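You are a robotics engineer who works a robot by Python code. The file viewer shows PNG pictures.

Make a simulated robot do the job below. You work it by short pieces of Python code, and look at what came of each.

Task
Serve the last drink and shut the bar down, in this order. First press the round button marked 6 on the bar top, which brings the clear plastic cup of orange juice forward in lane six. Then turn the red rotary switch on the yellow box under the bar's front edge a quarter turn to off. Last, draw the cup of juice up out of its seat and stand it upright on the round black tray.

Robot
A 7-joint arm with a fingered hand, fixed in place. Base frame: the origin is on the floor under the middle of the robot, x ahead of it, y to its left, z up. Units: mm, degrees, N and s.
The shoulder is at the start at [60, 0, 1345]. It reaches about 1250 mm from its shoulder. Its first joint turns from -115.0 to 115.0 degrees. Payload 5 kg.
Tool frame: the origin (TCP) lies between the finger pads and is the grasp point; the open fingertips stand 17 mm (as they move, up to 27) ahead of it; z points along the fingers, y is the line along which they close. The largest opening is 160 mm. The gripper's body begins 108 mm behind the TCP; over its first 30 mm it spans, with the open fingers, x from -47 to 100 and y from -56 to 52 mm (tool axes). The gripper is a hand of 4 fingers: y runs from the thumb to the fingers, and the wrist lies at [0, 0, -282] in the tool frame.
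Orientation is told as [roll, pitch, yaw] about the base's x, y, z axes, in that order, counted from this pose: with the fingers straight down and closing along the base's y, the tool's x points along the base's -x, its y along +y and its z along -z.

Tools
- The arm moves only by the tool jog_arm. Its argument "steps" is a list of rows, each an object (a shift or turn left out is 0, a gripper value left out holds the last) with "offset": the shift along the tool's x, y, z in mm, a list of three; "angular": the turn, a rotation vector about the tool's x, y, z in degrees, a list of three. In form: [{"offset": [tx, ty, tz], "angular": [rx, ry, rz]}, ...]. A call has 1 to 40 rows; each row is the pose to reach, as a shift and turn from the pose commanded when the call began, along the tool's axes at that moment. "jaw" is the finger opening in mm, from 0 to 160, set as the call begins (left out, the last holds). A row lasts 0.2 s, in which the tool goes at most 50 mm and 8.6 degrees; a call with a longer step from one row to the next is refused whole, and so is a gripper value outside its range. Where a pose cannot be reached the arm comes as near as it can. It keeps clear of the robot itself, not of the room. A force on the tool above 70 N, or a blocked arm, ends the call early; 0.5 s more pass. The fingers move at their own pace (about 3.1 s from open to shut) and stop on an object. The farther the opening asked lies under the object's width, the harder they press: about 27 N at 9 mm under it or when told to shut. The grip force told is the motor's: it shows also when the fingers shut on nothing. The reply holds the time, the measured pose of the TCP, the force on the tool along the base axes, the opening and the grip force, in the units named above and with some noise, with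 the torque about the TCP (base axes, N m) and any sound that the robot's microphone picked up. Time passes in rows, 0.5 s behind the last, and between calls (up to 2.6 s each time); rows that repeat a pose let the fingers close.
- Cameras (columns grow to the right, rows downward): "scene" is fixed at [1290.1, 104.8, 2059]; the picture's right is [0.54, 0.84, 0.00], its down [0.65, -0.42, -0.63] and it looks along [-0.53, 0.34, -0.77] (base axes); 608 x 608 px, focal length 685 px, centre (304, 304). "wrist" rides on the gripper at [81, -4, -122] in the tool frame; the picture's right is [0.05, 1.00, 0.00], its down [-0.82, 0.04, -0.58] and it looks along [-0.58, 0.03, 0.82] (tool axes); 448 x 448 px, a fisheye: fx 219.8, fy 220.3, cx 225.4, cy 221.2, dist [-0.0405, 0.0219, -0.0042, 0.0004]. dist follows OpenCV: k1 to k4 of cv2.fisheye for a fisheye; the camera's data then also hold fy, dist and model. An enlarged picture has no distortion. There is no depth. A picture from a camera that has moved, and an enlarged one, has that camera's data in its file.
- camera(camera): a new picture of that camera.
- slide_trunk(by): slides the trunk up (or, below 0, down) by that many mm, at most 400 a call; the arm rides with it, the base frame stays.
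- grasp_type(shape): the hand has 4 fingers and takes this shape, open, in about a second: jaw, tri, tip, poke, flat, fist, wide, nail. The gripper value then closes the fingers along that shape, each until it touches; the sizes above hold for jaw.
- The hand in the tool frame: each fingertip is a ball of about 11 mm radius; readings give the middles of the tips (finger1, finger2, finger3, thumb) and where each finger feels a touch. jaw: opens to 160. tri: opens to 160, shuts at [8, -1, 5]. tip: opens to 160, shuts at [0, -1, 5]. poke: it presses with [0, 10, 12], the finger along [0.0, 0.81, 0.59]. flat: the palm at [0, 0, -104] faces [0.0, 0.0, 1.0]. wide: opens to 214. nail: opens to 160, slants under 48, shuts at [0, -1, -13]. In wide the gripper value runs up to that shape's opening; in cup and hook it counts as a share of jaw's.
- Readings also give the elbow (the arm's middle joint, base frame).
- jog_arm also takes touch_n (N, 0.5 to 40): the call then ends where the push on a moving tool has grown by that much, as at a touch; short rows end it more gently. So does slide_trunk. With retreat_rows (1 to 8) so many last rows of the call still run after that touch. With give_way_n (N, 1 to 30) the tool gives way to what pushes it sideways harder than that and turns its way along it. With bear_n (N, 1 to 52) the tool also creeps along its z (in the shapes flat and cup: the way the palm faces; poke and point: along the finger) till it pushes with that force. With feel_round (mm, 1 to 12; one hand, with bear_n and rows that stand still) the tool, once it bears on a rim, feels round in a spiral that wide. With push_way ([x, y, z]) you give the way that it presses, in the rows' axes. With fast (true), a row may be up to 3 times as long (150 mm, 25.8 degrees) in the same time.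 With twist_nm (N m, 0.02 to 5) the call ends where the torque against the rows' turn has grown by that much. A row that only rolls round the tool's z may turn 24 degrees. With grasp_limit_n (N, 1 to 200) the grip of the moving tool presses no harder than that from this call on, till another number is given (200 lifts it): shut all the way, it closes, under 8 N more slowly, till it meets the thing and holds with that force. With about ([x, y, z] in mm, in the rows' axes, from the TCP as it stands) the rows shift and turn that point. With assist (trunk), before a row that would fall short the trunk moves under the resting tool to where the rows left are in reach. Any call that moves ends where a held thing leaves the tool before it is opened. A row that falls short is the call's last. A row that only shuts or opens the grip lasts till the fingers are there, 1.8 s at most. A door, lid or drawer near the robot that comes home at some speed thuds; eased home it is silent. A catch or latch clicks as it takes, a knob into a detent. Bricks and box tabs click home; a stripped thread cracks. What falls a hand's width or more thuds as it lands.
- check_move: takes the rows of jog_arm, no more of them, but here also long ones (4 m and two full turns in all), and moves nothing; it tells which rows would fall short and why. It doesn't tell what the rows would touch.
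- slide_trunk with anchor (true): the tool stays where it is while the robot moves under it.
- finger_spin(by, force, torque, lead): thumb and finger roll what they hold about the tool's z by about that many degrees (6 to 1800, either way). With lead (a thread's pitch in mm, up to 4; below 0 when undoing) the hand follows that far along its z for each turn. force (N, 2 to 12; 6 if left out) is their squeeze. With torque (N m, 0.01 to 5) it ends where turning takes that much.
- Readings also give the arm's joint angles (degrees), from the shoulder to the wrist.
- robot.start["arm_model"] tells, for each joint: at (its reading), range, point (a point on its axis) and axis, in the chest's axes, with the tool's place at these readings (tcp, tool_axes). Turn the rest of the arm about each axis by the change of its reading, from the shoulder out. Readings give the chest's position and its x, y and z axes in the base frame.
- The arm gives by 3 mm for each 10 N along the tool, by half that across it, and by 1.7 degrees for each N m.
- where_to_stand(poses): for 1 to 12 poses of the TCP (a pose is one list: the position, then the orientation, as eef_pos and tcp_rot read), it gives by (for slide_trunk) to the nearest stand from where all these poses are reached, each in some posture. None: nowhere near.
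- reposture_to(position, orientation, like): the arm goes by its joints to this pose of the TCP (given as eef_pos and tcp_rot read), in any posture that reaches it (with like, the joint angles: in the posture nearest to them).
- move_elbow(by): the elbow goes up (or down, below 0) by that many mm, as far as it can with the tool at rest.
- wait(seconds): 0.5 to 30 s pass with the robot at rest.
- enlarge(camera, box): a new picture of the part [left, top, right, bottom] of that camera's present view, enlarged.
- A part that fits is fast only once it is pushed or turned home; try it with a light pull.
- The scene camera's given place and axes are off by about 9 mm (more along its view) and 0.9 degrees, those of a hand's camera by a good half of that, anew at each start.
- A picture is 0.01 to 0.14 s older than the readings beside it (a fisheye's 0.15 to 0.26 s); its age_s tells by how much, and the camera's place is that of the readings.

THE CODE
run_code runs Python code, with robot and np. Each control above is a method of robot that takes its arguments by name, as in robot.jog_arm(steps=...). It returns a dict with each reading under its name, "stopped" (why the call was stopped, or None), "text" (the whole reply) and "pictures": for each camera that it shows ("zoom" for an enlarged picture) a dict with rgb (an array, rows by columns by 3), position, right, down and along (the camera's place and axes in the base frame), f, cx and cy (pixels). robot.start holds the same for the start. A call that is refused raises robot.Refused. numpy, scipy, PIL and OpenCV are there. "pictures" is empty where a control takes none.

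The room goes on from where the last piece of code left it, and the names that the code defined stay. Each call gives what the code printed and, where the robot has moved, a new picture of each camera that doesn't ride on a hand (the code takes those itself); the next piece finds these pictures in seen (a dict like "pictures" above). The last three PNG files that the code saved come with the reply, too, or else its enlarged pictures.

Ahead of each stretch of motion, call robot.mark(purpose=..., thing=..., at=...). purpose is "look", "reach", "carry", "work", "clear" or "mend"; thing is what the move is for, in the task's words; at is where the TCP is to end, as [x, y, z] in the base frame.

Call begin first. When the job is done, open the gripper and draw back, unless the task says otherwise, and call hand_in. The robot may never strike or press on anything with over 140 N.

Request:
begin()

```text
The code runs in /workdir/runs/start0.
time: 0.0
eef_pos: [732.9, 69.9, 1233.4]
tcp_rot: [0.0, -0.1, 0.0]
force: [-0.3, 0.8, -0.3]
moment: [0.0, -0.03, 0.0]
width: 159.8
finger_force: 0.0
shape: jaw
fingertips: [[29.9, 89.1, 6.8], [-0.7, 90.1, 6.7], [-30.1, 90.3, 6.4], [0.5, -91.8, 3.7]]
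joint angles: [0.3, 29.6, 8.3, 97.7, -5.1, 53.0, -80.0]
elbow: [343.7, 5.2, 1757.6]
trunk travel left (down, up): [-700.0, 290.0]
chest position: [-0.8, 0.9, 1344.7]
chest axes: [[1.0, 0.0, -0.0001], [0.0, 1.0, -0.0001], [0.0001, 0.0001, 1.0]]
at 0 s; pictures: scene
```

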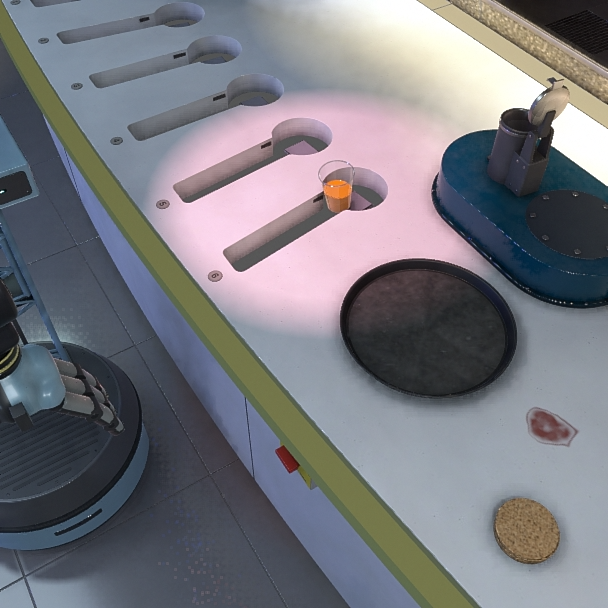

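```python
from PIL import Image
import json
print({k:(v if k not in('pictures','text') else None) for k,v in robot.start.items()})
p=robot.start['pictures']['scene']
print({k:v for k,v in p.items() if k!='rgb'})
w=robot.camera(camera='wrist')
print(w['text'])
pw=w['pictures']['wrist']
print({k:v for k,v in pw.items() if k!='rgb'})
Image.fromarray(pw['rgb']).resize((896,896),Image.LANCZOS).save('w0.png')
z=robot.enlarge(camera='scene',box=[190,130,410,350])
Image.fromarray(z['pictures']['zoom']['rgb']).save('z1.png')
print({k:v for k,v in z['pictures']['zoom'].items() if k!='rgb'}, z['pictures']['zoom']['rgb'].shape)
z=robot.enlarge(camera='scene',box=[245,415,345,515])
Image.fromarray(z['pictures']['zoom']['rgb']).save('z2.png')
```

```text
{'stopped': None, 'text': None, 'time': 0.0, 'eef_pos': [732.9, 69.9, 1233.4], 'tcp_rot': [0.0, -0.1, 0.0], 'force': [-0.3, 0.8, -0.3], 'moment': [0.0, -0.03, 0.0], 'width': 159.8, 'finger_force': 0.0, 'shape': 'jaw', 'fingertips': [[29.9, 89.1, 6.8], [-0.7, 90.1, 6.7], [-30.1, 90.3, 6.4], [0.5, -91.8, 3.7]], 'joint angles': [0.3, 29.6, 8.3, 97.7, -5.1, 53.0, -80.0], 'elbow': [343.7, 5.2, 1757.6], 'trunk travel left (down, up)': [-700.0, 290.0], 'chest position': [-0.8, 0.9, 1344.7], 'chest axes': [[1.0, 0.0, -0.0001], [0.0, 1.0, -0.0001], [0.0001, 0.0001, 1.0]], 'pictures': None, 'arm_model': {'at': [0.25, 29.65, 8.26, 97.74, -5.13, 52.98, -79.97], 'range': [[-112.0, 112.0], [-18.0, 155.0], [-147.0, 147.0], [2.0, 147.0], [-164.0, 164.0], [-115.0, 115.0], [-172.0, 172.0]], 'point': [[59.9, -0.1, -99.9], [59.9, -0.1, 0.1], [133.9, -0.5, 130.2], [344.0, 4.8, 412.8], [486.1, 26.0, 358.4], [732.5, 69.5, 169.8], [732.5, 69.5, 99.8]], 'axis': [[0.0001, 0.0001, -1.0], [0.0044, 1.0, 0.0001], [0.4946, -0.0023, 0.8691], [-0.1204, 0.9902, 0.0711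], [0.7863, 0.1389, -0.602], [-0.1741, 0.9847, -0.0002], [0.0002, -0.0002, -1.0]], 'slides': [False, False, False, False, False, False, False], 'tcp': [732.5, 69.4, -112.0], 'tool_axes': [[-1.0, 0.0, -0.0002], [0.0, 1.0, -0.0002], [0.0002, -0.0002, -1.0]]}}
{'position': array([1290.1,  104.8, 2059. ]), 'right': array([0.537 , 0.8436, 0.    ]), 'down': array([ 0.6529, -0.4157, -0.6332]), 'along': array([-0.5341,  0.34  , -0.774 ]), 'f': 685.2, 'cx': 304.0, 'cy': 304.0, 'age_s': 0.057}
taken
{'position': array([ 650.1,   65.4, 1356.7]), 'right': array([-5.120e-02,  9.987e-01,  7.000e-04]), 'down': array([0.8157, 0.0414, 0.577 ]), 'along': array([ 0.5762,  0.0301, -0.8168]), 'f': 219.8, 'cx': 225.4, 'cy': 221.2, 'fy': 220.3, 'dist': array([-0.0405,  0.0219, -0.0042,  0.0004]), 'model': 'fisheye', 'age_s': 0.176}
{'position': array([1290.1,  104.8, 2059. ]), 'right': array([0.537 , 0.8436, 0.    ]), 'down': array([ 0.6529, -0.4157, -0.6332]), 'along': array([-0.5341,  0.34  , -0.774 ]), 'f': 1893.8, 'cx': 315.1, 'cy': 480.9, 'age_s': 0.057} (608, 608, 3)
at 0 s; pictures: w0.png, z1.png, z2.png
```

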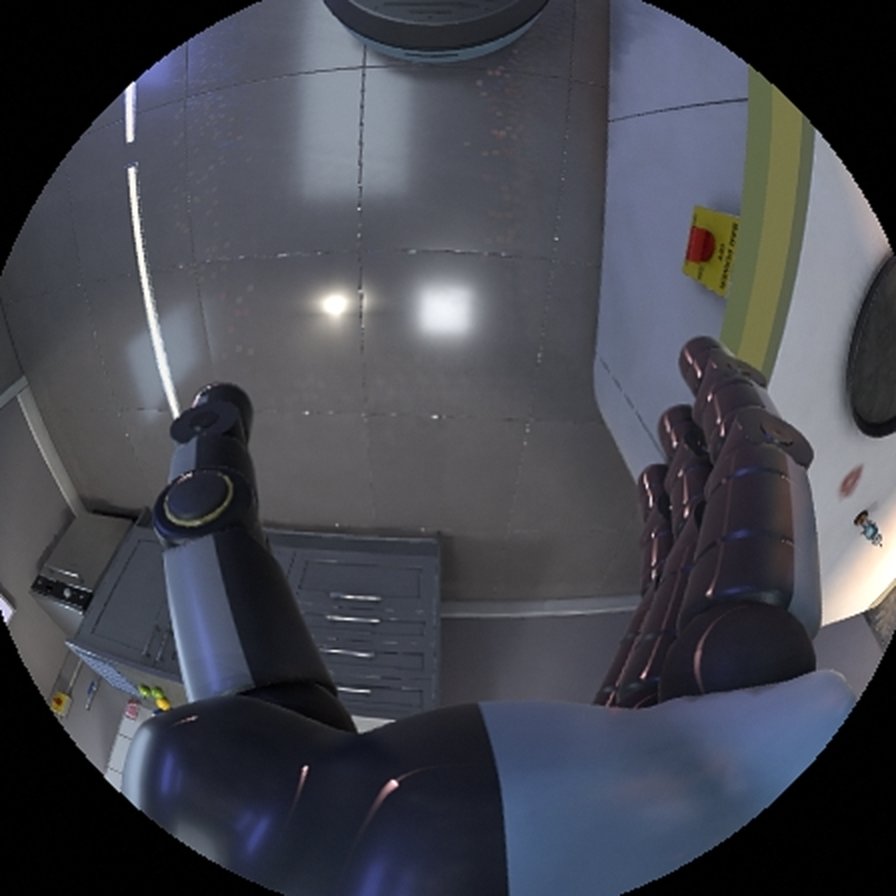

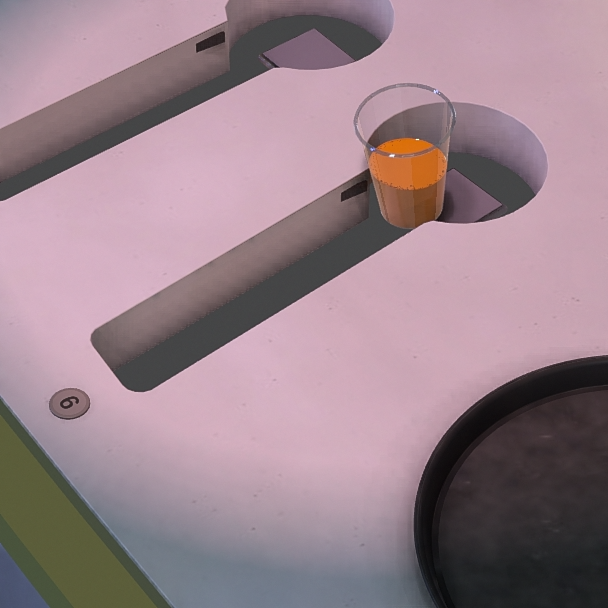

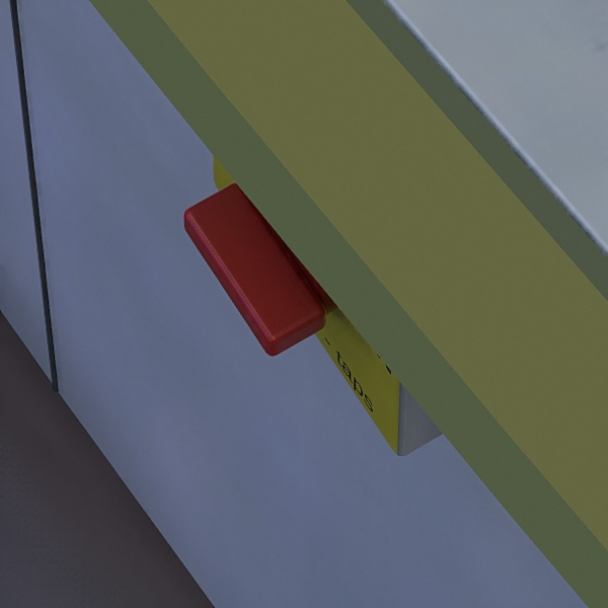

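```python
z=robot.enlarge(camera='wrist',box=[325,90,390,155])
zw=z['pictures']['zoom']
print({k:v for k,v in zw.items() if k!='rgb'}, zw['rgb'].shape)
Image.fromarray(zw['rgb']).save('z1.png')
z=robot.enlarge(camera='wrist',box=[290,30,448,250])
zw2=z['pictures']['zoom']
print({k:v for k,v in zw2.items() if k!='rgb'}, zw2['rgb'].shape)
Image.fromarray(zw2['rgb']).save('z2.png')
z=robot.enlarge(camera='scene',box=[295,140,395,240])
zc=z['pictures']['zoom']
print({k:v for k,v in zc.items() if k!='rgb'}, zc['rgb'].shape)
Image.fromarray(zc['rgb']).save('z3.png')
```

```text
{'position': array([ 650.1,   65.4, 1356.7]), 'right': array([-5.120e-02,  9.987e-01,  7.000e-04]), 'down': array([0.8157, 0.0414, 0.577 ]), 'along': array([ 0.5762,  0.0301, -0.8168]), 'f': 686.7, 'cx': -350.5, 'cy': 657.5, 'age_s': 0.176} (448, 448, 3)
{'position': array([ 650.1,   65.4, 1356.7]), 'right': array([-5.120e-02,  9.987e-01,  7.000e-04]), 'down': array([0.8157, 0.0414, 0.577 ]), 'along': array([ 0.5762,  0.0301, -0.8168]), 'f': 189.5, 'cx': 41.6, 'cy': 406.0, 'age_s': 0.176} (448, 448, 3)
{'position': array([1290.1,  104.8, 2059. ]), 'right': array([0.537 , 0.8436, 0.    ]), 'down': array([ 0.6529, -0.4157, -0.6332]), 'along': array([-0.5341,  0.34  , -0.774 ]), 'f': 4166.3, 'cx': 54.7, 'cy': 997.1, 'age_s': 0.057} (608, 608, 3)
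at 0 s; pictures: z1.png, z2.png, z3.png
```

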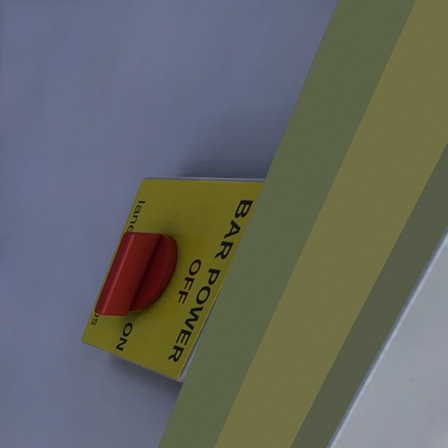

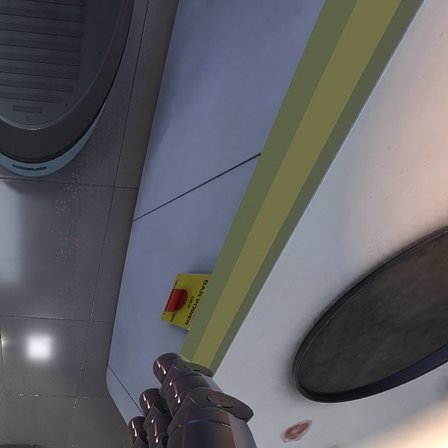

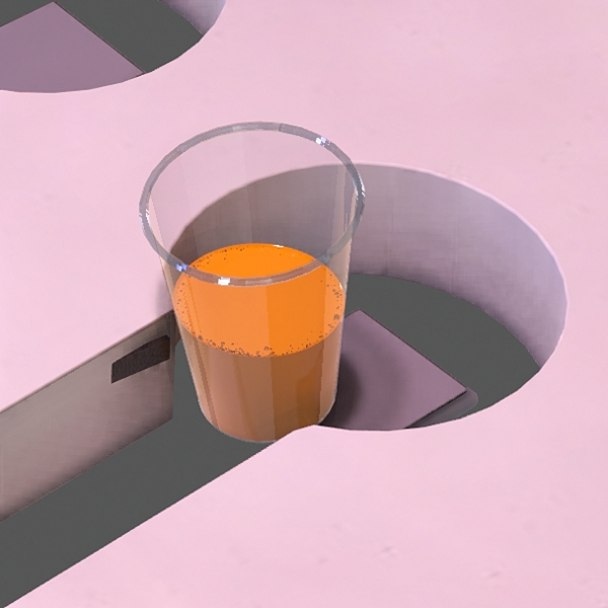

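```python
import cv2
from scipy.spatial.transform import Rotation as Rot
np.set_printoptions(precision=1,suppress=True)
def ray(p,u,v):
    if p.get('model')=='fisheye':
        K=np.array([[p['f'],0,p['cx']],[0,p['fy'],p['cy']],[0,0,1.]])
        xy=cv2.fisheye.undistortPoints(np.array([[[u,v]]],float),K,np.array(p['dist'],float))[0,0]
    else:
        xy=[(u-p['cx'])/p['f'],(v-p['cy'])/p['f']]
    d=xy[0]*np.array(p['right'])+xy[1]*np.array(p['down'])+np.array(p['along'])
    return np.array(p['position'],float),d/np.linalg.norm(d)
def tri(rs):
    A=np.zeros((3,3));b=np.zeros(3)
    for o,d in rs:
        M=np.eye(3)-np.outer(d,d);A+=M;b+=M@o
    X=np.linalg.solve(A,b)
    return X,[float(np.linalg.norm(np.cross(X-o,d))) for o,d in rs]
def onz(p,u,v,z):
    o,d=ray(p,u,v);return o+d*(z-o[2])/d[2]
def ony(p,u,v,y):
    o,d=ray(p,u,v);return o+d*(y-o[1])/d[1]
def proj(p,X):
    X=np.array(X,float)-p['position']
    c=np.array([X@p['right'],X@p['down'],X@p['along']])
    if p.get('model')=='fisheye':
        r=np.hypot(c[0],c[1]);th=np.arctan2(r,c[2]);k=p['dist']
        td=th*(1+k[0]*th**2+k[1]*th**4+k[2]*th**6+k[3]*th**8)
        return np.array([p['cx']+p['f']*td*c[0]/r,p['cy']+p['fy']*td*c[1]/r])
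    return np.array([p['cx']+p['f']*c[0]/c[2],p['cy']+p['f']*c[1]/c[2]])
zs=robot.enlarge(camera='scene',box=[245,415,345,515])['pictures']['zoom']
S0=robot.start['pictures']['scene']
# handle front top corners, plate lower right corner
print('handle top front -x',tri([ray(zs,186,212),ray(zw,125,233)]))
print('handle top front +x',tri([ray(zs,270,340),ray(zw,99,313)]))
print('plate lower +x',tri([ray(zs,399,455),ray(zw,82,341)]))
print('plate lower -x',tri([ray(zs,215,180),ray(zw,143,179)]))
Image.fromarray(zw['rgb']).resize((1344,1344),Image.BICUBIC).save('z1.png')
z=robot.enlarge(camera='wrist',box=[380,100,448,290])
zw3=z['pictures']['zoom']
Image.fromarray(zw3['rgb']).resize((896,896),Image.BICUBIC).save('z2.png')
print({k:v for k,v in zw3.items() if k!='rgb'}, zw3['rgb'].shape)
Image.fromarray(S0['rgb']).resize((1216,1216),Image.BICUBIC).save('z3.png')
```

```text
handle top front -x (array([674. , 428.4, 730.9]), [8.512336234985622, 8.5123362349857])
handle top front +x (array([730.4, 429.5, 732. ]), [10.554394037497772, 10.5543940374978])
plate lower +x (array([763.1, 462.8, 663.8]), [12.305967625902303, 12.305967625902356])
plate lower -x (array([639.7, 459.6, 671.5]), [10.420846386907515, 10.420846386907767])
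{'position': array([ 650.1,   65.4, 1356.7]), 'right': array([-0.1,  1. ,  0. ]), 'down': array([0.8, 0. , 0.6]), 'along': array([ 0.6,  0. , -0.8]), 'f': 165.7, 'cx': 92.4, 'cy': 355.3, 'age_s': 0.176} (448, 448, 3)
at 0 s; pictures: z1.png, z2.png, z3.png
```

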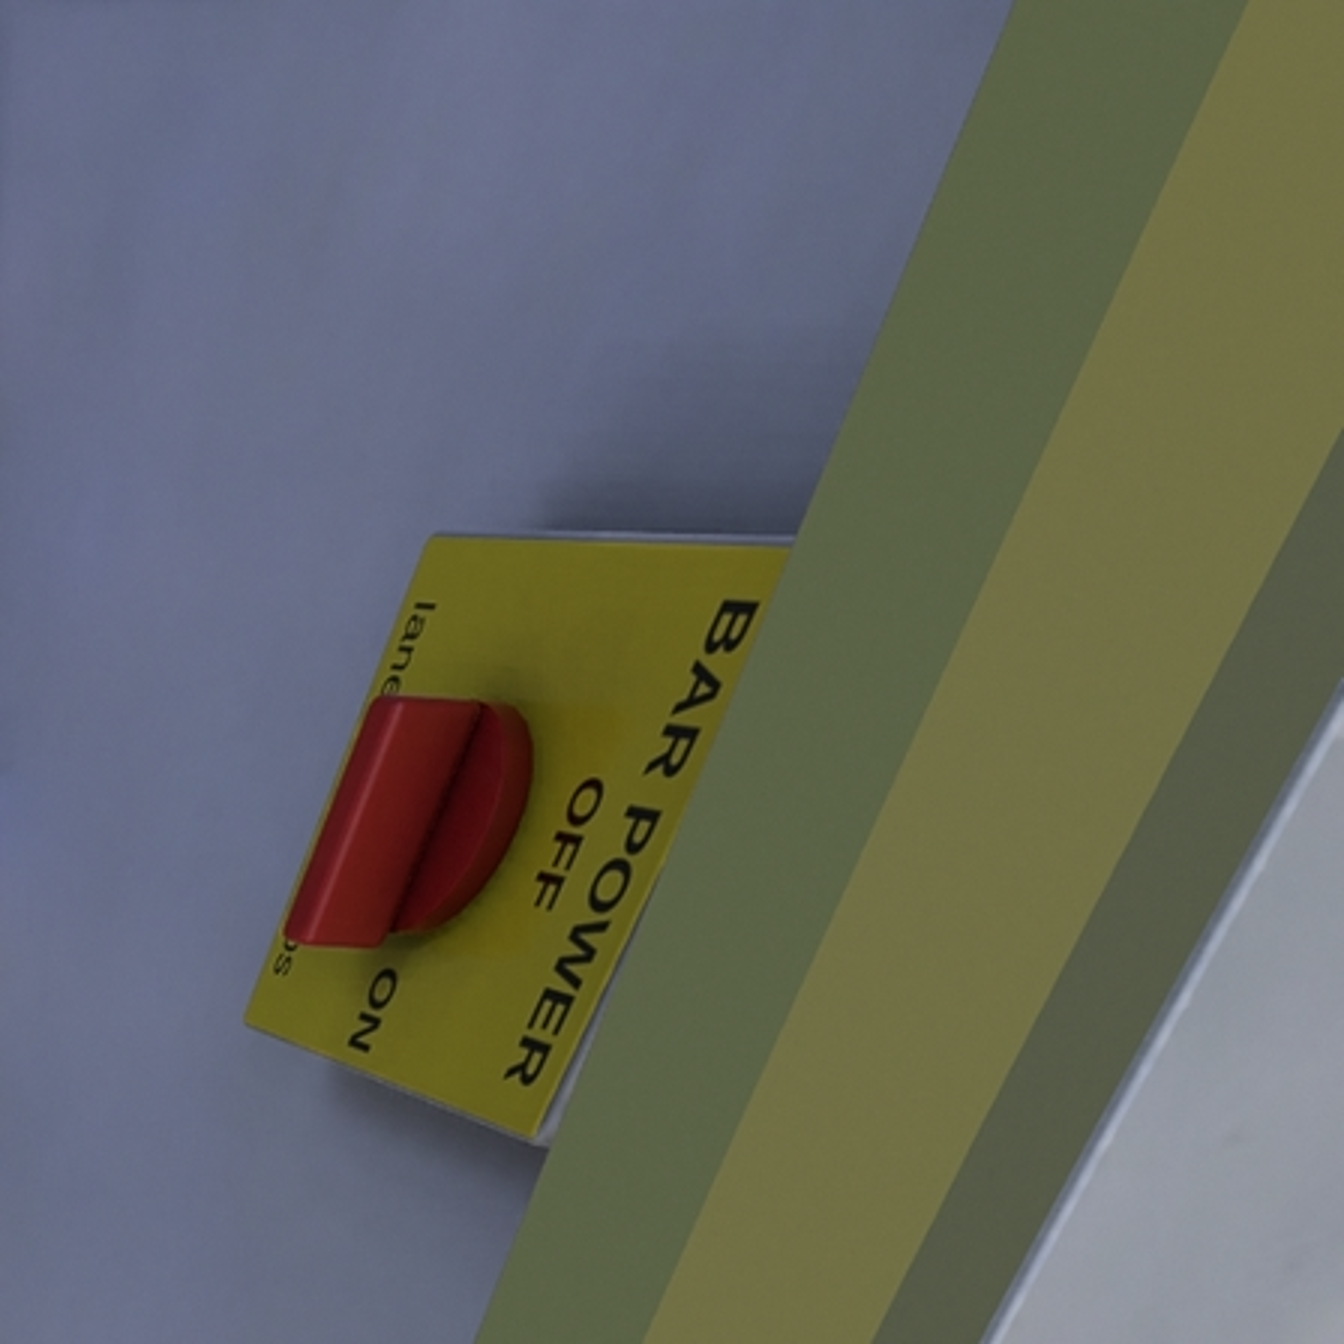

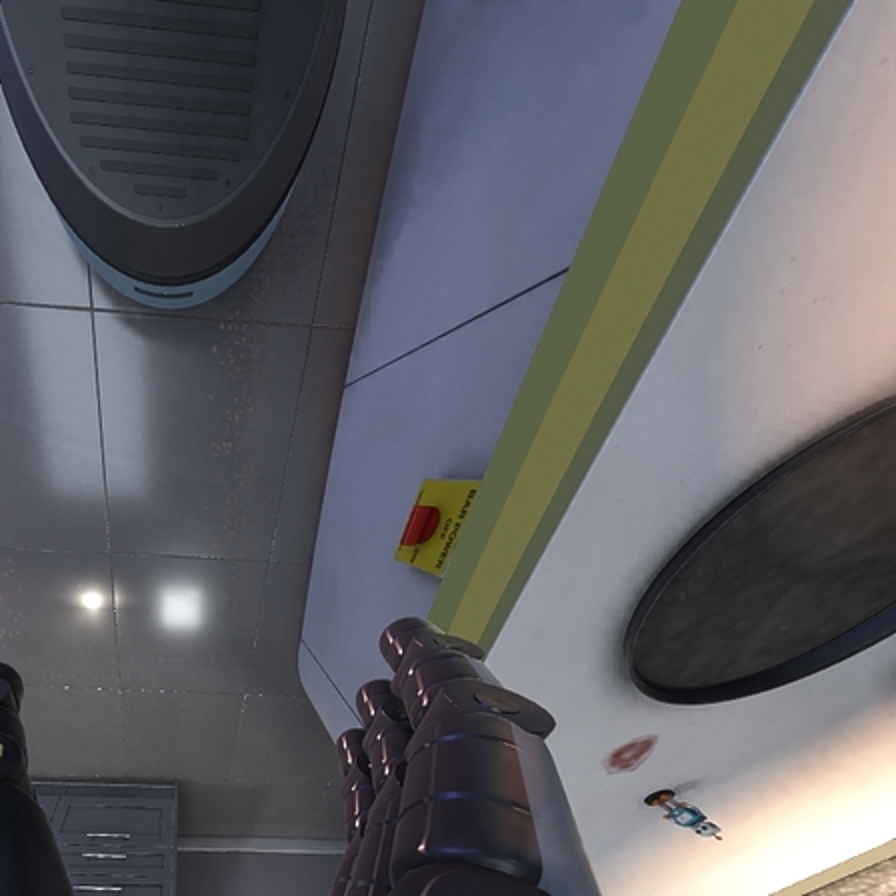

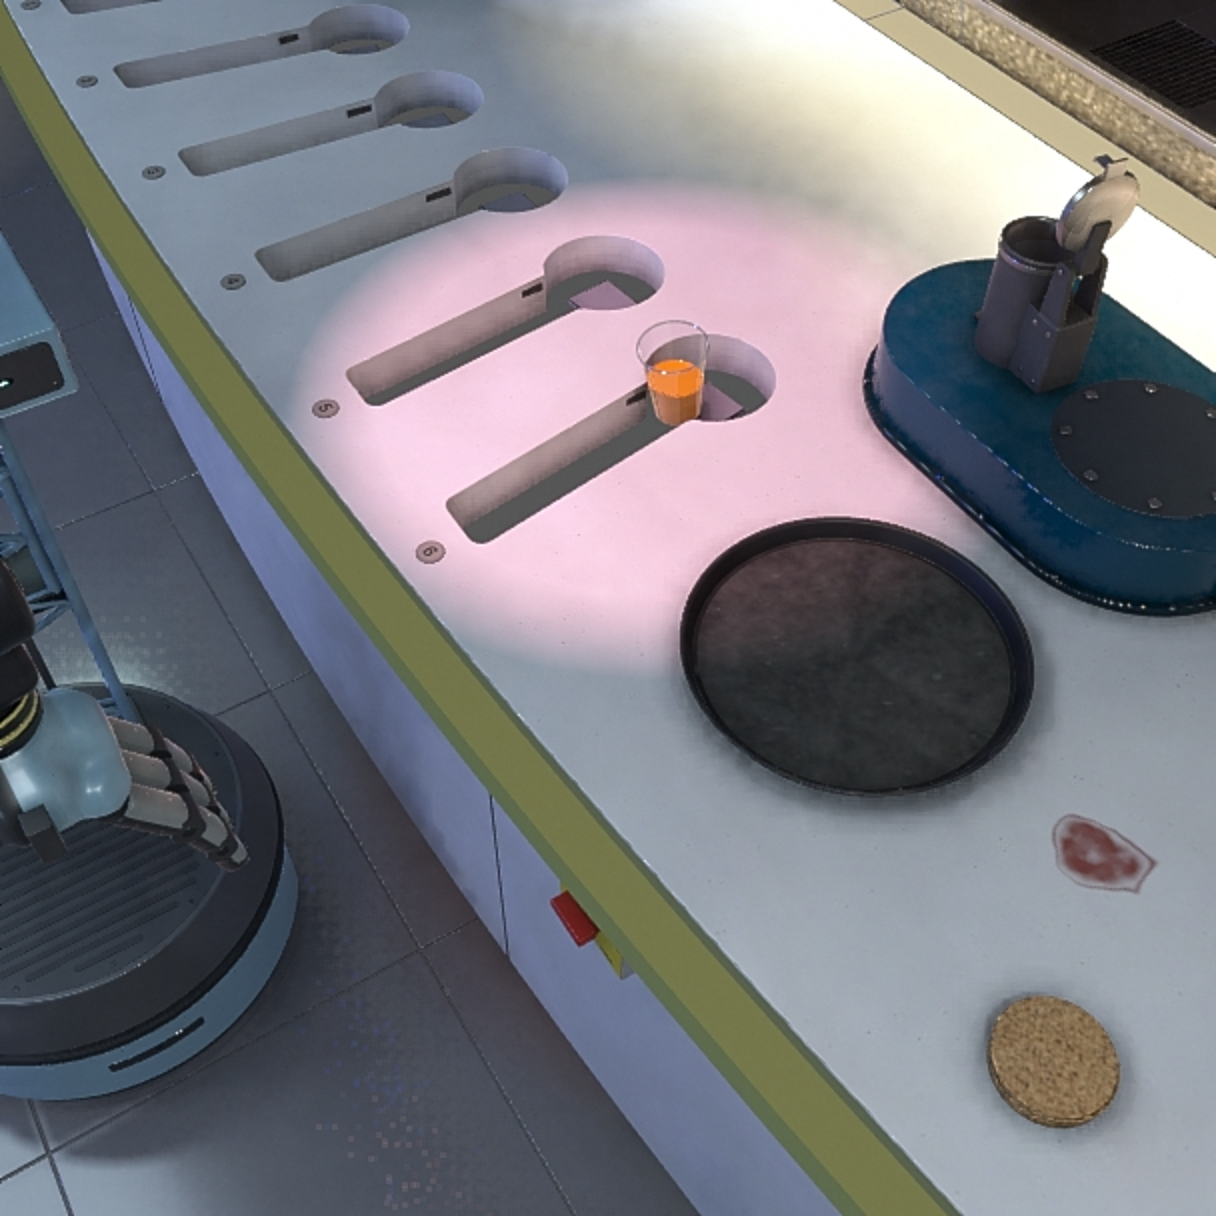

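```python
np.set_printoptions(precision=2,suppress=True)
zA=robot.enlarge(camera='scene',box=[500,380,600,480])['pictures']['zoom']
zB=robot.enlarge(camera='wrist',box=[405,220,445,260])['pictures']['zoom']
zC=robot.enlarge(camera='scene',box=[40,360,140,460])['pictures']['zoom']
Image.fromarray(zA['rgb']).save('z1.png');Image.fromarray(zB['rgb']).resize((896,896),Image.BICUBIC).save('z2.png');Image.fromarray(zC['rgb']).save('z3.png')
print('stain',tri([ray(S0,551,427),ray(zw3,315,377)]))
print('door seam bottom',tri([ray(S0,254,479),ray(zw3,173,193)]))
print('floor cross',tri([ray(S0,210.5,474),ray(zw3,156.5,162.5)]), onz(S0,210.5,474,0), onz(zw3,156.5,162.5,0))
print('floor cross2',tri([ray(S0,24.5,578),ray(zw3,46.5,155)]), onz(S0,24.5,578,0), onz(zw3,46.5,155,0))
for t in robot.start['fingertips']:
    X=np.array([732.9,69.9,1233.4])+np.array([-t[0],t[1],-t[2]])
    print(X,proj(S0,X),proj(zC,X),proj(pw,X)*2)
```

```text
stain (array([1000.67,  833.2 ,  936.43]), [9.118760916581044, 9.118760916581193])
door seam bottom (array([437.84, 475.39, 121.77]), [16.26932347837662, 16.26932347837647])
floor cross (array([303.59, 384.54,  14.8 ]), [14.258237569330593, 14.258237569330646]) [305.18 374.03   0.  ] [292.01 401.2    0.  ]
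floor cross2 (array([ 273.89, -231.35,  -70.92]), [17.01280329944464, 17.01280329944472]) [ 303.77 -236.65    0.  ] [ 295.67 -200.29    0.  ]
[ 703.   159.  1226.6] [114.82 389.08] [454.79 176.84] [698.65 365.58]
[ 733.6  160.  1226.7] [123.98 404.42] [510.48 270.12] [677.49 434.88]
[ 763.   160.2 1227. ] [132.53 419.84] [562.49 363.86] [655.86 491.42]
[ 732.4  -21.9 1229.7] [ -6.53 467.27] [-283.06  652.25] [210.91 416.75]
at 0 s; pictures: z1.png, z2.png, z3.png
```

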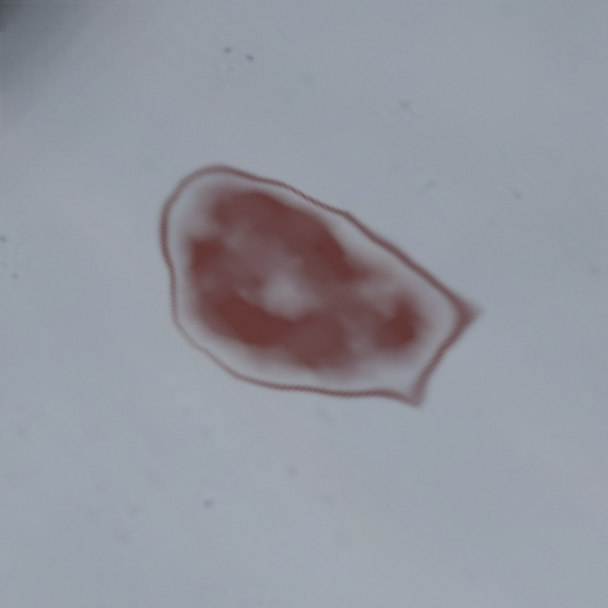

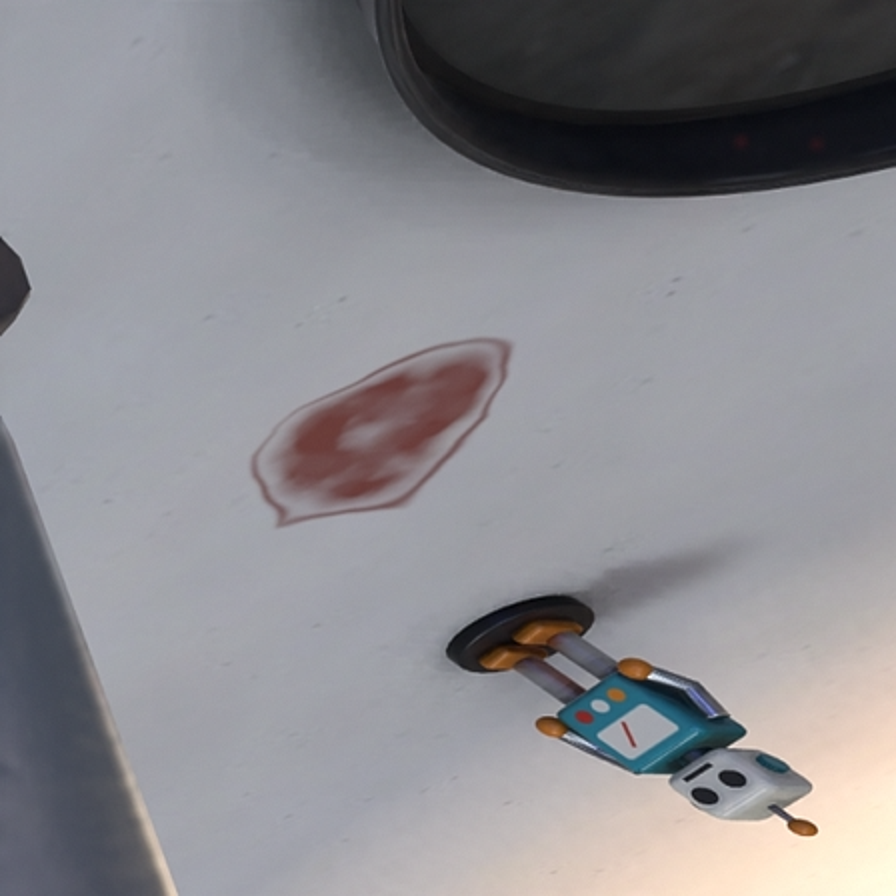

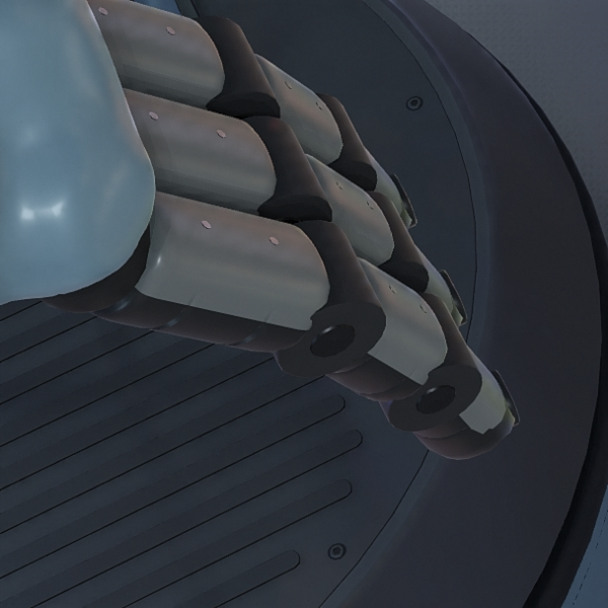

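```python
def zoom(cam,box,name=None,scale=1):
    p=robot.enlarge(camera=cam,box=[int(b) for b in box])['pictures']['zoom']
    if name:
        im=Image.fromarray(p['rgb'])
        if scale!=1: im=im.resize((int(im.width*scale),int(im.height*scale)),Image.BICUBIC)
        im.save(name)
    return p
def rectify(p,z,x0,x1,y0,y1,s=2):
    xs=np.arange(x0,x1,1/s);ys=np.arange(y0,y1,1/s)
    # image: right=+x, up=+y
    XX,YY=np.meshgrid(xs,ys[::-1])
    P=np.stack([XX,YY,np.full_like(XX,z)],-1)-p['position']
    c=np.stack([P@p['right'],P@p['down'],P@p['along']],-1)
    if p.get('model')=='fisheye':
        r=np.hypot(c[...,0],c[...,1]);th=np.arctan2(r,c[...,2]);k=p['dist']
        td=th*(1+k[0]*th**2+k[1]*th**4+k[2]*th**6+k[3]*th**8)
        u=p['cx']+p['f']*td*c[...,0]/r;v=p['cy']+p['fy']*td*c[...,1]/r
    else:
        u=p['cx']+p['f']*c[...,0]/c[...,2];v=p['cy']+p['f']*c[...,1]/c[...,2]
    return cv2.remap(p['rgb'],u.astype(np.float32),v.astype(np.float32),cv2.INTER_CUBIC)
a=rectify(zA,930,850,1150,700,1000,1.5);b=rectify(zB,930,850,1150,700,1000,1.5)
Image.fromarray(np.hstack([a,b])).save('z1.png')
zD=zoom('scene',[180,425,290,535],'z2.png')
zE=zoom('wrist',[265,15,335,85],'z3.png',2)
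```

```text
at 0 s; pictures: z1.png, z2.png, z3.png
```

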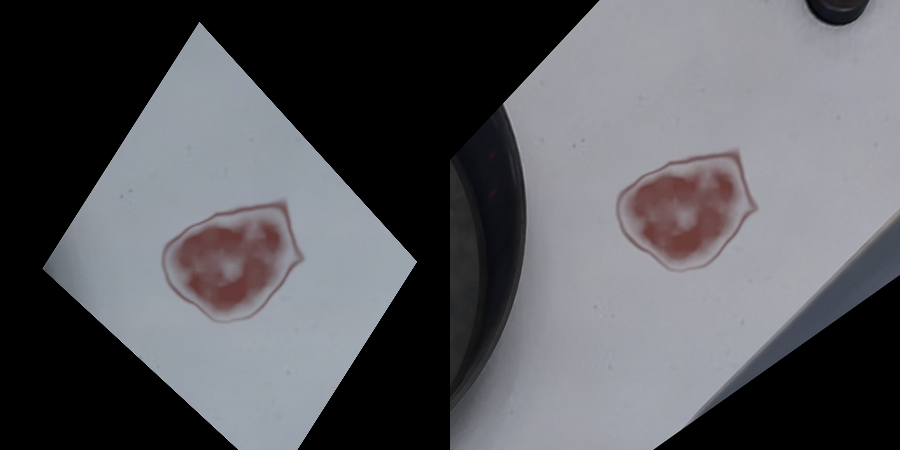

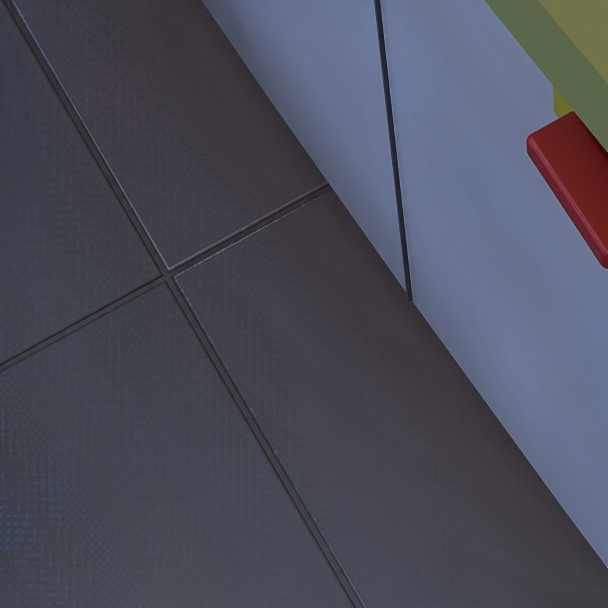

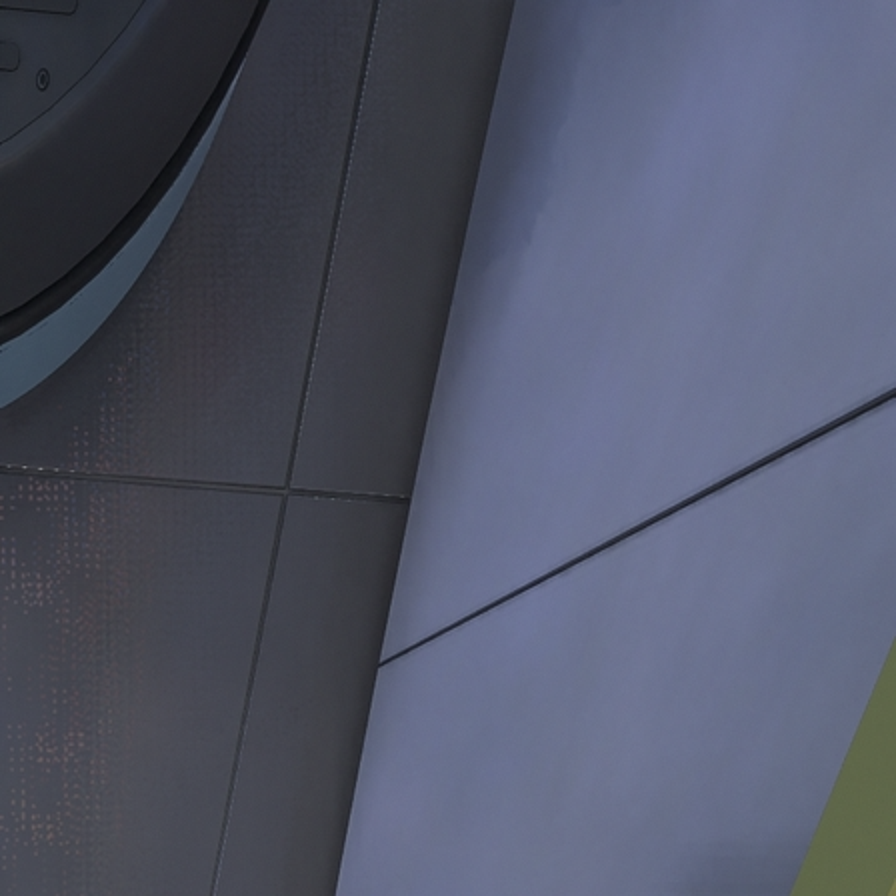

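```python
from scipy.optimize import least_squares
zF=zoom('scene',[0,530,78,608],'z1.png')
zG=zoom('wrist',[160,10,210,60],'z2.png',2)
zH=zoom('wrist',[310,150,400,260],'z3.png',2)
for t in robot.start['fingertips']:
    X=np.array([732.9,69.9,1233.4])+np.array([-t[0],t[1],-t[2]])
    print(proj(zH,X)*2)
```

```text
[308.2  328.21]
[210.61 560.92]
[130.55 741.03]
[-1310.63   501.14]
at 0 s; pictures: z1.png, z2.png, z3.png
```

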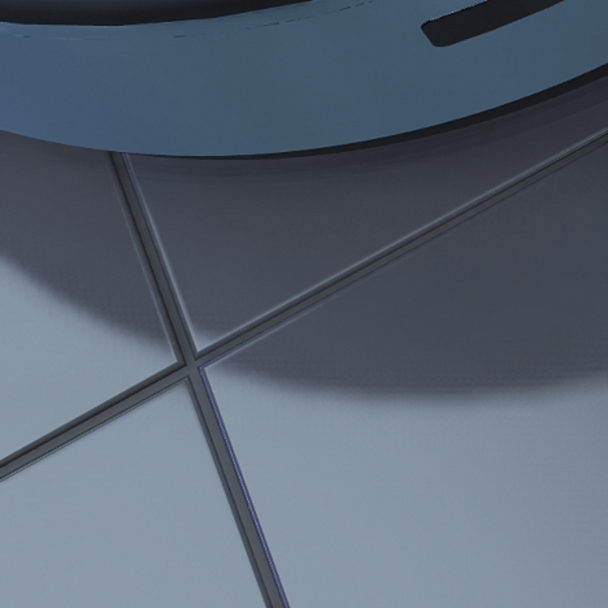

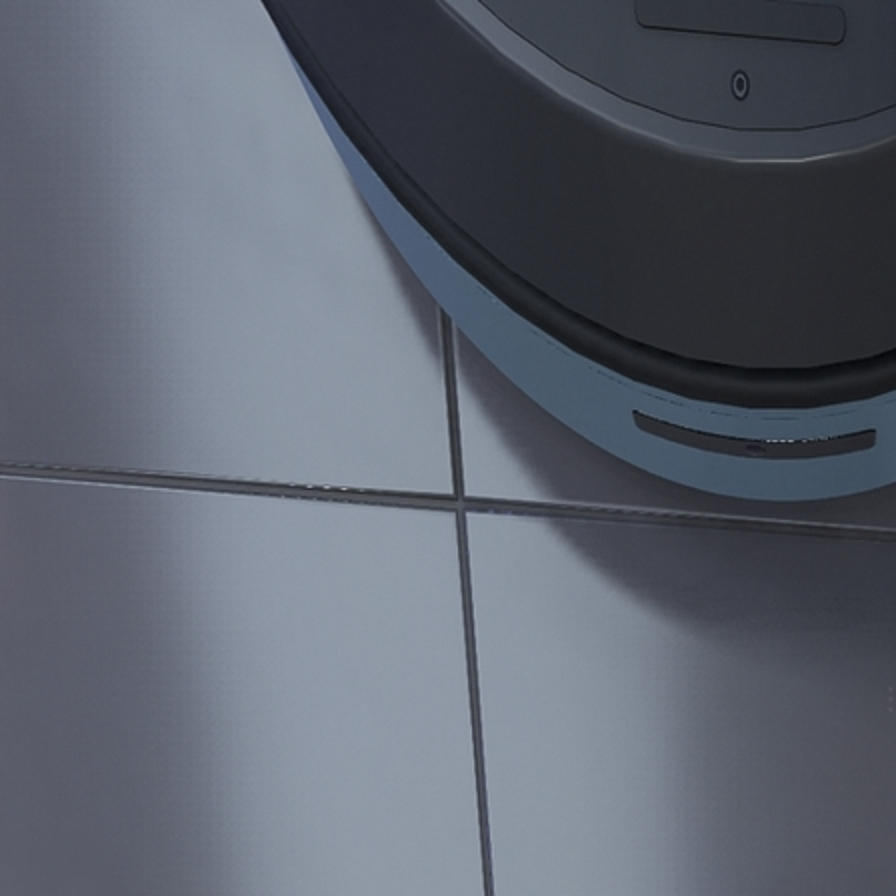

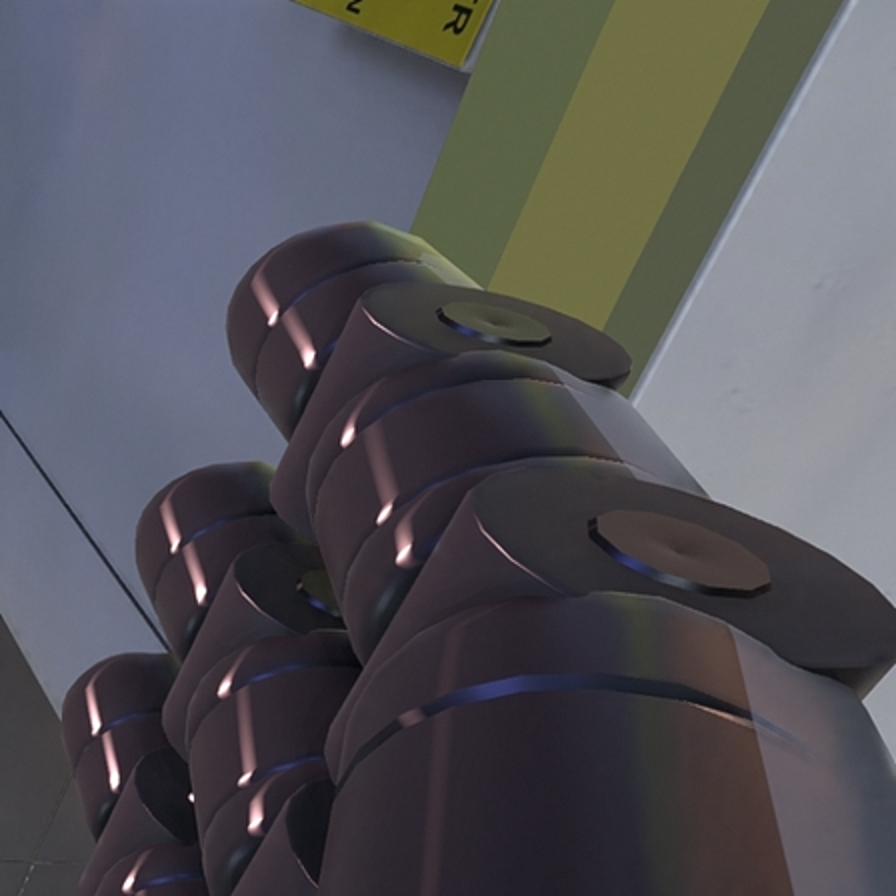

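```python
def iswrist(p): return np.linalg.norm(np.array(p['position'])-S0['position'])>1
def corr(p,e):
    e=e[6:12] if iswrist(p) else e[0:6]
    A=np.array([p['right'],p['down'],p['along']]).T
    U,_,Vt=np.linalg.svd(A);A=U@Vt
    A2=A@Rot.from_rotvec(np.radians(e[:3])).as_matrix()
    q=dict(p);q['position']=np.array(p['position'])+A@e[3:6]
    q['right'],q['down'],q['along']=A2.T
    return q
OBS={ # name: list of (pic,u,v,sigma_deg)
 'h1':[(zs,186,212,.08),(zw,375/3,698/3,.15)],
 'h2':[(zs,270,340,.08),(zw,297/3,942/3,.15)],
 'p1':[(zs,399,455,.04),(zw,245/3,1022/3,.1)],
 'sA':[(zA,480,312,.05),(zB,406/2,505/2,.1)],
 'sB':[(zA,419,405,.05),(zB,278/2,525/2,.1)],
 'f1':[(zD,169,274,.03),(zE,289/2,491/2,.08)],
 'f2':[(zF,191,365,.03),(zG,460/2,504/2,.08)],
 'seam':[(zD,410,300,.03),(zE,380/2,665/2,.08)],
 't3':[(zC,467,412,.12),(zH,135/2,725/2,1.0)],
}
PRI={'f1':([0,0,0],[1e4,1e4,.5]),'f2':([0,0,0],[1e4,1e4,.5]),'t3':([763,160.2,1227],[1.5,1.5,1.5])}
def bundle():
    names=list(OBS)
    X0=np.concatenate([np.zeros(12)]+[tri([ray(p,u,v) for p,u,v,s in OBS[n]])[0] if len(OBS[n])>1 else np.array(PRI[n][0],float) for n in names])
    def res(x):
        e=x[:12];r=list(e/np.array([.6,.6,.6,6,6,10,.35,.35,.35,3,3,4]))
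        for i,n in enumerate(names):
            X=x[12+3*i:15+3*i]
            for p,u,v,s in OBS[n]:
                q=corr(p,e);o,d=ray(q,u,v);w=(X-o)/np.linalg.norm(X-o)
                r+=list(np.degrees(np.cross(d,w))/s)
            if n in PRI: r+=list((X-np.array(PRI[n][0]))/np.array(PRI[n][1]))
        return np.array(r)
    s=least_squares(res,X0)
    C=np.linalg.inv(s.jac.T@s.jac);sd=np.sqrt(np.diag(C))
    print('cost',s.cost,'e',s.x[:12],'sd',sd[:12])
    P={}
    for i,n in enumerate(names):
        P[n]=s.x[12+3*i:15+3*i];print(n,P[n],sd[12+3*i:15+3*i])
    return s.x[:12],P
E,P=bundle()
zb=zoom('scene',[195,256,235,296],'z1.png')
```

```text
cost 5.073107214394318 e [ 0.5   0.44 -0.35  7.34 -0.76 11.41 -0.19  0.02  0.31  0.41  0.78 -0.69] sd [0.25 0.25 0.31 4.53 4.18 7.63 0.26 0.29 0.26 2.42 2.32 3.18]
h1 [672.62 448.92 720.36] [4.11 4.65 6.41]
h2 [730.95 448.44 725.75] [3.98 4.55 6.12]
p1 [763.44 482.13 656.93] [4.06 4.46 5.33]
sA [1037.88  882.65  944.36] [5.19 6.67 5.71]
sB [1050.26  843.76  944.27] [5.08 6.36 5.58]
f1 [300.79 409.8   -0.02] [6.83 6.63 0.5 ]
f2 [ 298.41 -196.55    0.01] [6.99 6.53 0.5 ]
seam [432.16 501.84  96.54] [ 7.04  6.72 10.33]
t3 [ 762.82  159.6  1227.07] [1.42 1.41 1.43]
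at 0 s; pictures: z1.png
```

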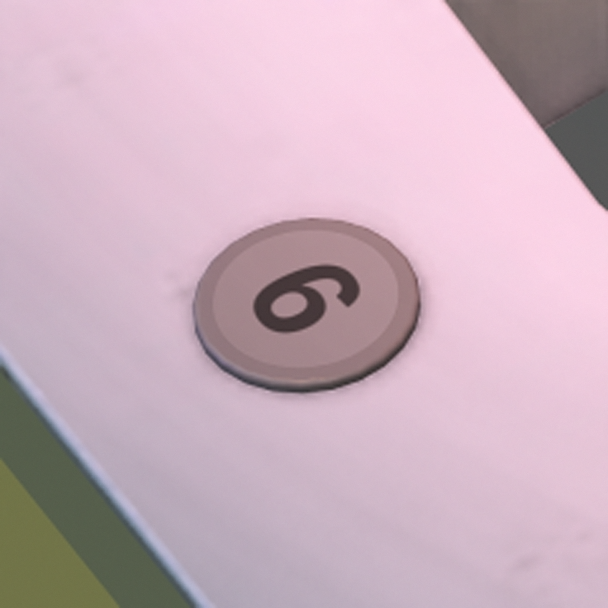

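```python
ZT=944
c=lambda p:corr(p,E)
print('button',onz(c(zb),306,301,ZT+3), onz(c(zb),193,305,ZT+3),onz(c(zb),420,298,ZT+3))
Sc=c(S0)
for n,(u,v) in dict(slotA=(446/2,505/2),slotB=(478/2,545/2),slotC=(640/2,385/2),slotD=(680/2,424/2),edge1=(400/2,572/2),edge2=(800/2,1030/2),edge0=(110/2,195/2)).items(): print(n,onz(Sc,u,v,ZT))
for n,(u,v) in dict(tl=(681/2,640/2),tr=(1033/2,665/2),tt=(840/2,517/2),tb=(870/2,795/2)).items(): print(n,onz(Sc,u,v,ZT+22))
im=rectify(Sc,ZT,-100,1200,350,1300,0.9)
for x in range(-100,1201,100):
    cv2.line(im,(int((x+100)*.9),0),(int((x+100)*.9),im.shape[0]),(0,255,0),1);cv2.putText(im,str(x),(int((x+100)*.9)+2,12),0,.4,(255,255,0))
for y in range(400,1300,100):
    cv2.line(im,(0,int((1300-y)*.9)),(im.shape[1],int((1300-y)*.9)),(0,255,0),1);cv2.putText(im,str(y),(2,int((1300-y)*.9)-2),0,.4,(255,255,0))
Image.fromarray(im).save('z1.png')
```

```text
button [348.68 497.41 947.  ] [340.84 483.42 947.  ] [356.76 511.45 947.  ]
slotA [293.05 546.18 944.  ]
slotB [365.05 547.1  944.  ]
slotC [238.72 841.91 944.  ]
slotD [321.82 843.94 944.  ]
edge1 [355.11 457.2  944.  ]
edge2 [989.09 508.6  944.  ]
edge0 [-484.79  433.1   944.  ]
tl [605.78 649.28 966.  ]
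tr [818.91 929.62 966.  ]
tt [556.42 893.8  966.  ]
tb [850.2  694.06 966.  ]
at 0 s; pictures: z1.png
```

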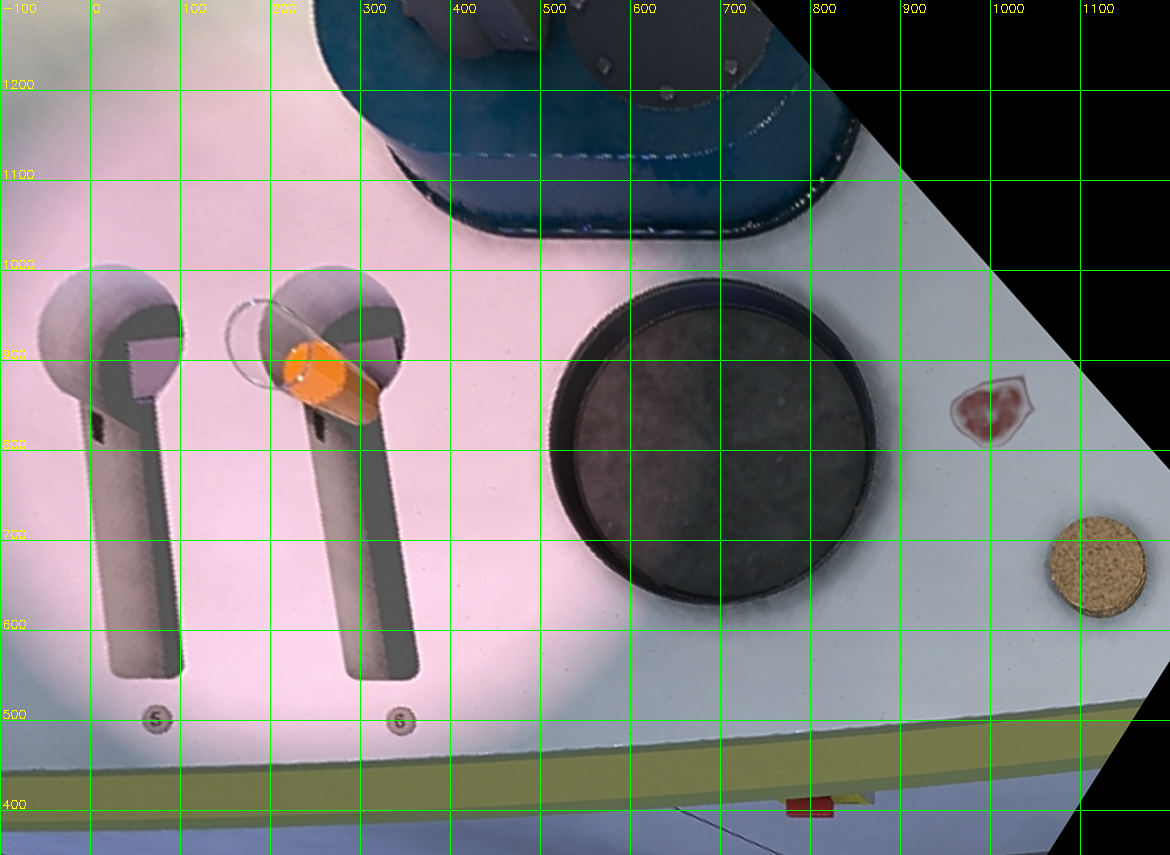

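```python
R0=np.diag([-1.,1,-1])
def Rm(rpy): return Rot.from_euler('xyz',rpy,degrees=True).as_matrix()@R0
def rpy(R): return Rot.from_matrix(R@R0.T).as_euler('xyz',degrees=True)
CUR={'p':np.array(robot.start['eef_pos'],float),'R':Rm([0,0,0])}
def rows_from(poses,base=None):
    b=base or CUR
    return [{'offset':[float(a) for a in b['R'].T@(np.array(p)-b['p'])],'angular':[float(a) for a in np.degrees(Rot.from_matrix(b['R'].T@R).as_rotvec())]} for p,R in poses]
from scipy.interpolate import CubicSpline,PchipInterpolator
from scipy.spatial.transform import Slerp
def path(pts,Rs,vmax=42,amax=7.5,base=None,ramp=3,nmin=2):
    """smooth path via pts (Bezier-like spline), orientations Rs at those pts"""
    b=base or CUR
    Pp=np.array([b['p']]+[np.array(p,float) for p in pts]);RR=Rot.from_matrix([b['R']]+list(Rs))
    seg=[max(np.linalg.norm(Pp[i+1]-Pp[i])/vmax,np.degrees((RR[i].inv()*RR[i+1]).magnitude())/amax,1e-3) for i in range(len(pts))]
    t=np.r_[0,np.cumsum(seg)]
    sp=PchipInterpolator(t,Pp) if len(pts)>1 else (lambda s:Pp[0]+np.outer(np.atleast_1d(s)/t[-1],Pp[1]-Pp[0]))
    sl=Slerp(t,RR)
    ss=np.linspace(0,t[-1],400);PP=sp(ss);Q=sl(ss)
    ds=np.maximum(np.linalg.norm(np.diff(PP,axis=0),axis=1)/vmax,np.degrees((Q[:-1].inv()*Q[1:]).magnitude())/amax)+1e-9
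    L=np.r_[0,np.cumsum(ds)]
    n=max(nmin,int(np.ceil(L[-1])))
    while True:
        w=np.array([min(1,(i+1)/(ramp+1),(n-i)/(ramp+1)) for i in range(n)])
        if w.sum()>=L[-1]: break
        n+=1
    s=np.interp(np.cumsum(w)/w.sum()*L[-1],L,ss);s=np.clip(s,0,t[-1])
    return list(zip(sp(s),sl(s).as_matrix()))
def show(r):
    print(r['text'])
def go(poses,**kw):
    r=robot.jog_arm(steps=rows_from(poses),**kw)
    if r['stopped'] is None:
        CUR['p'],CUR['R']=np.array(poses[-1][0]),poses[-1][1]
    else:
        CUR['p'],CUR['R']=np.array(r['eef_pos'],float),Rm(r['tcp_rot'])
    show(r);return r
def chk(poses,base=None):
    r=robot.check_move(steps=rows_from(poses,base));print(r['text']);return r
chk([([349,487,1020],Rm([0,0,0])),([349,487,960],Rm([0,0,0])),([500,300,1020],Rm([20,0,0])),([700,300,800],Rm([80,0,0])),([702,350,720],Rm([90,0,0])),([702,460,720],Rm([90,0,0])),([702,460,720],Rm([90,-90,0]))])
print(robot.where_to_stand(poses=[[349,487,960,0,0,0],[702,350,720,90,0,0],[702,460,720,90,0,0],[702,460,720,90,-89,0],[325,585,1000,0,0,0],[700,800,1040,0,0,0]])['text'])
# rail profile
for n,(us,vs),(uw,vw) in [('outer',(215,155),(797,535)),]:
    pass
```

```text
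would fall short: row 6, 7 (row 6: the arm would meet the robot's body; short by 9.0 mm and 0.0 degrees; the last pose is in reach with the trunk moved by -50.0 mm; with assist the robot looks for a place from which the rows are in reach)
fingertips at the last pose, as now bent (base frame): [[612.0, 466.0, 689.0], [612.0, 466.0, 719.0], [612.0, 466.0, 749.0], [794.0, 463.0, 719.0]]
by: None
at 0 s; pictures: scene
```

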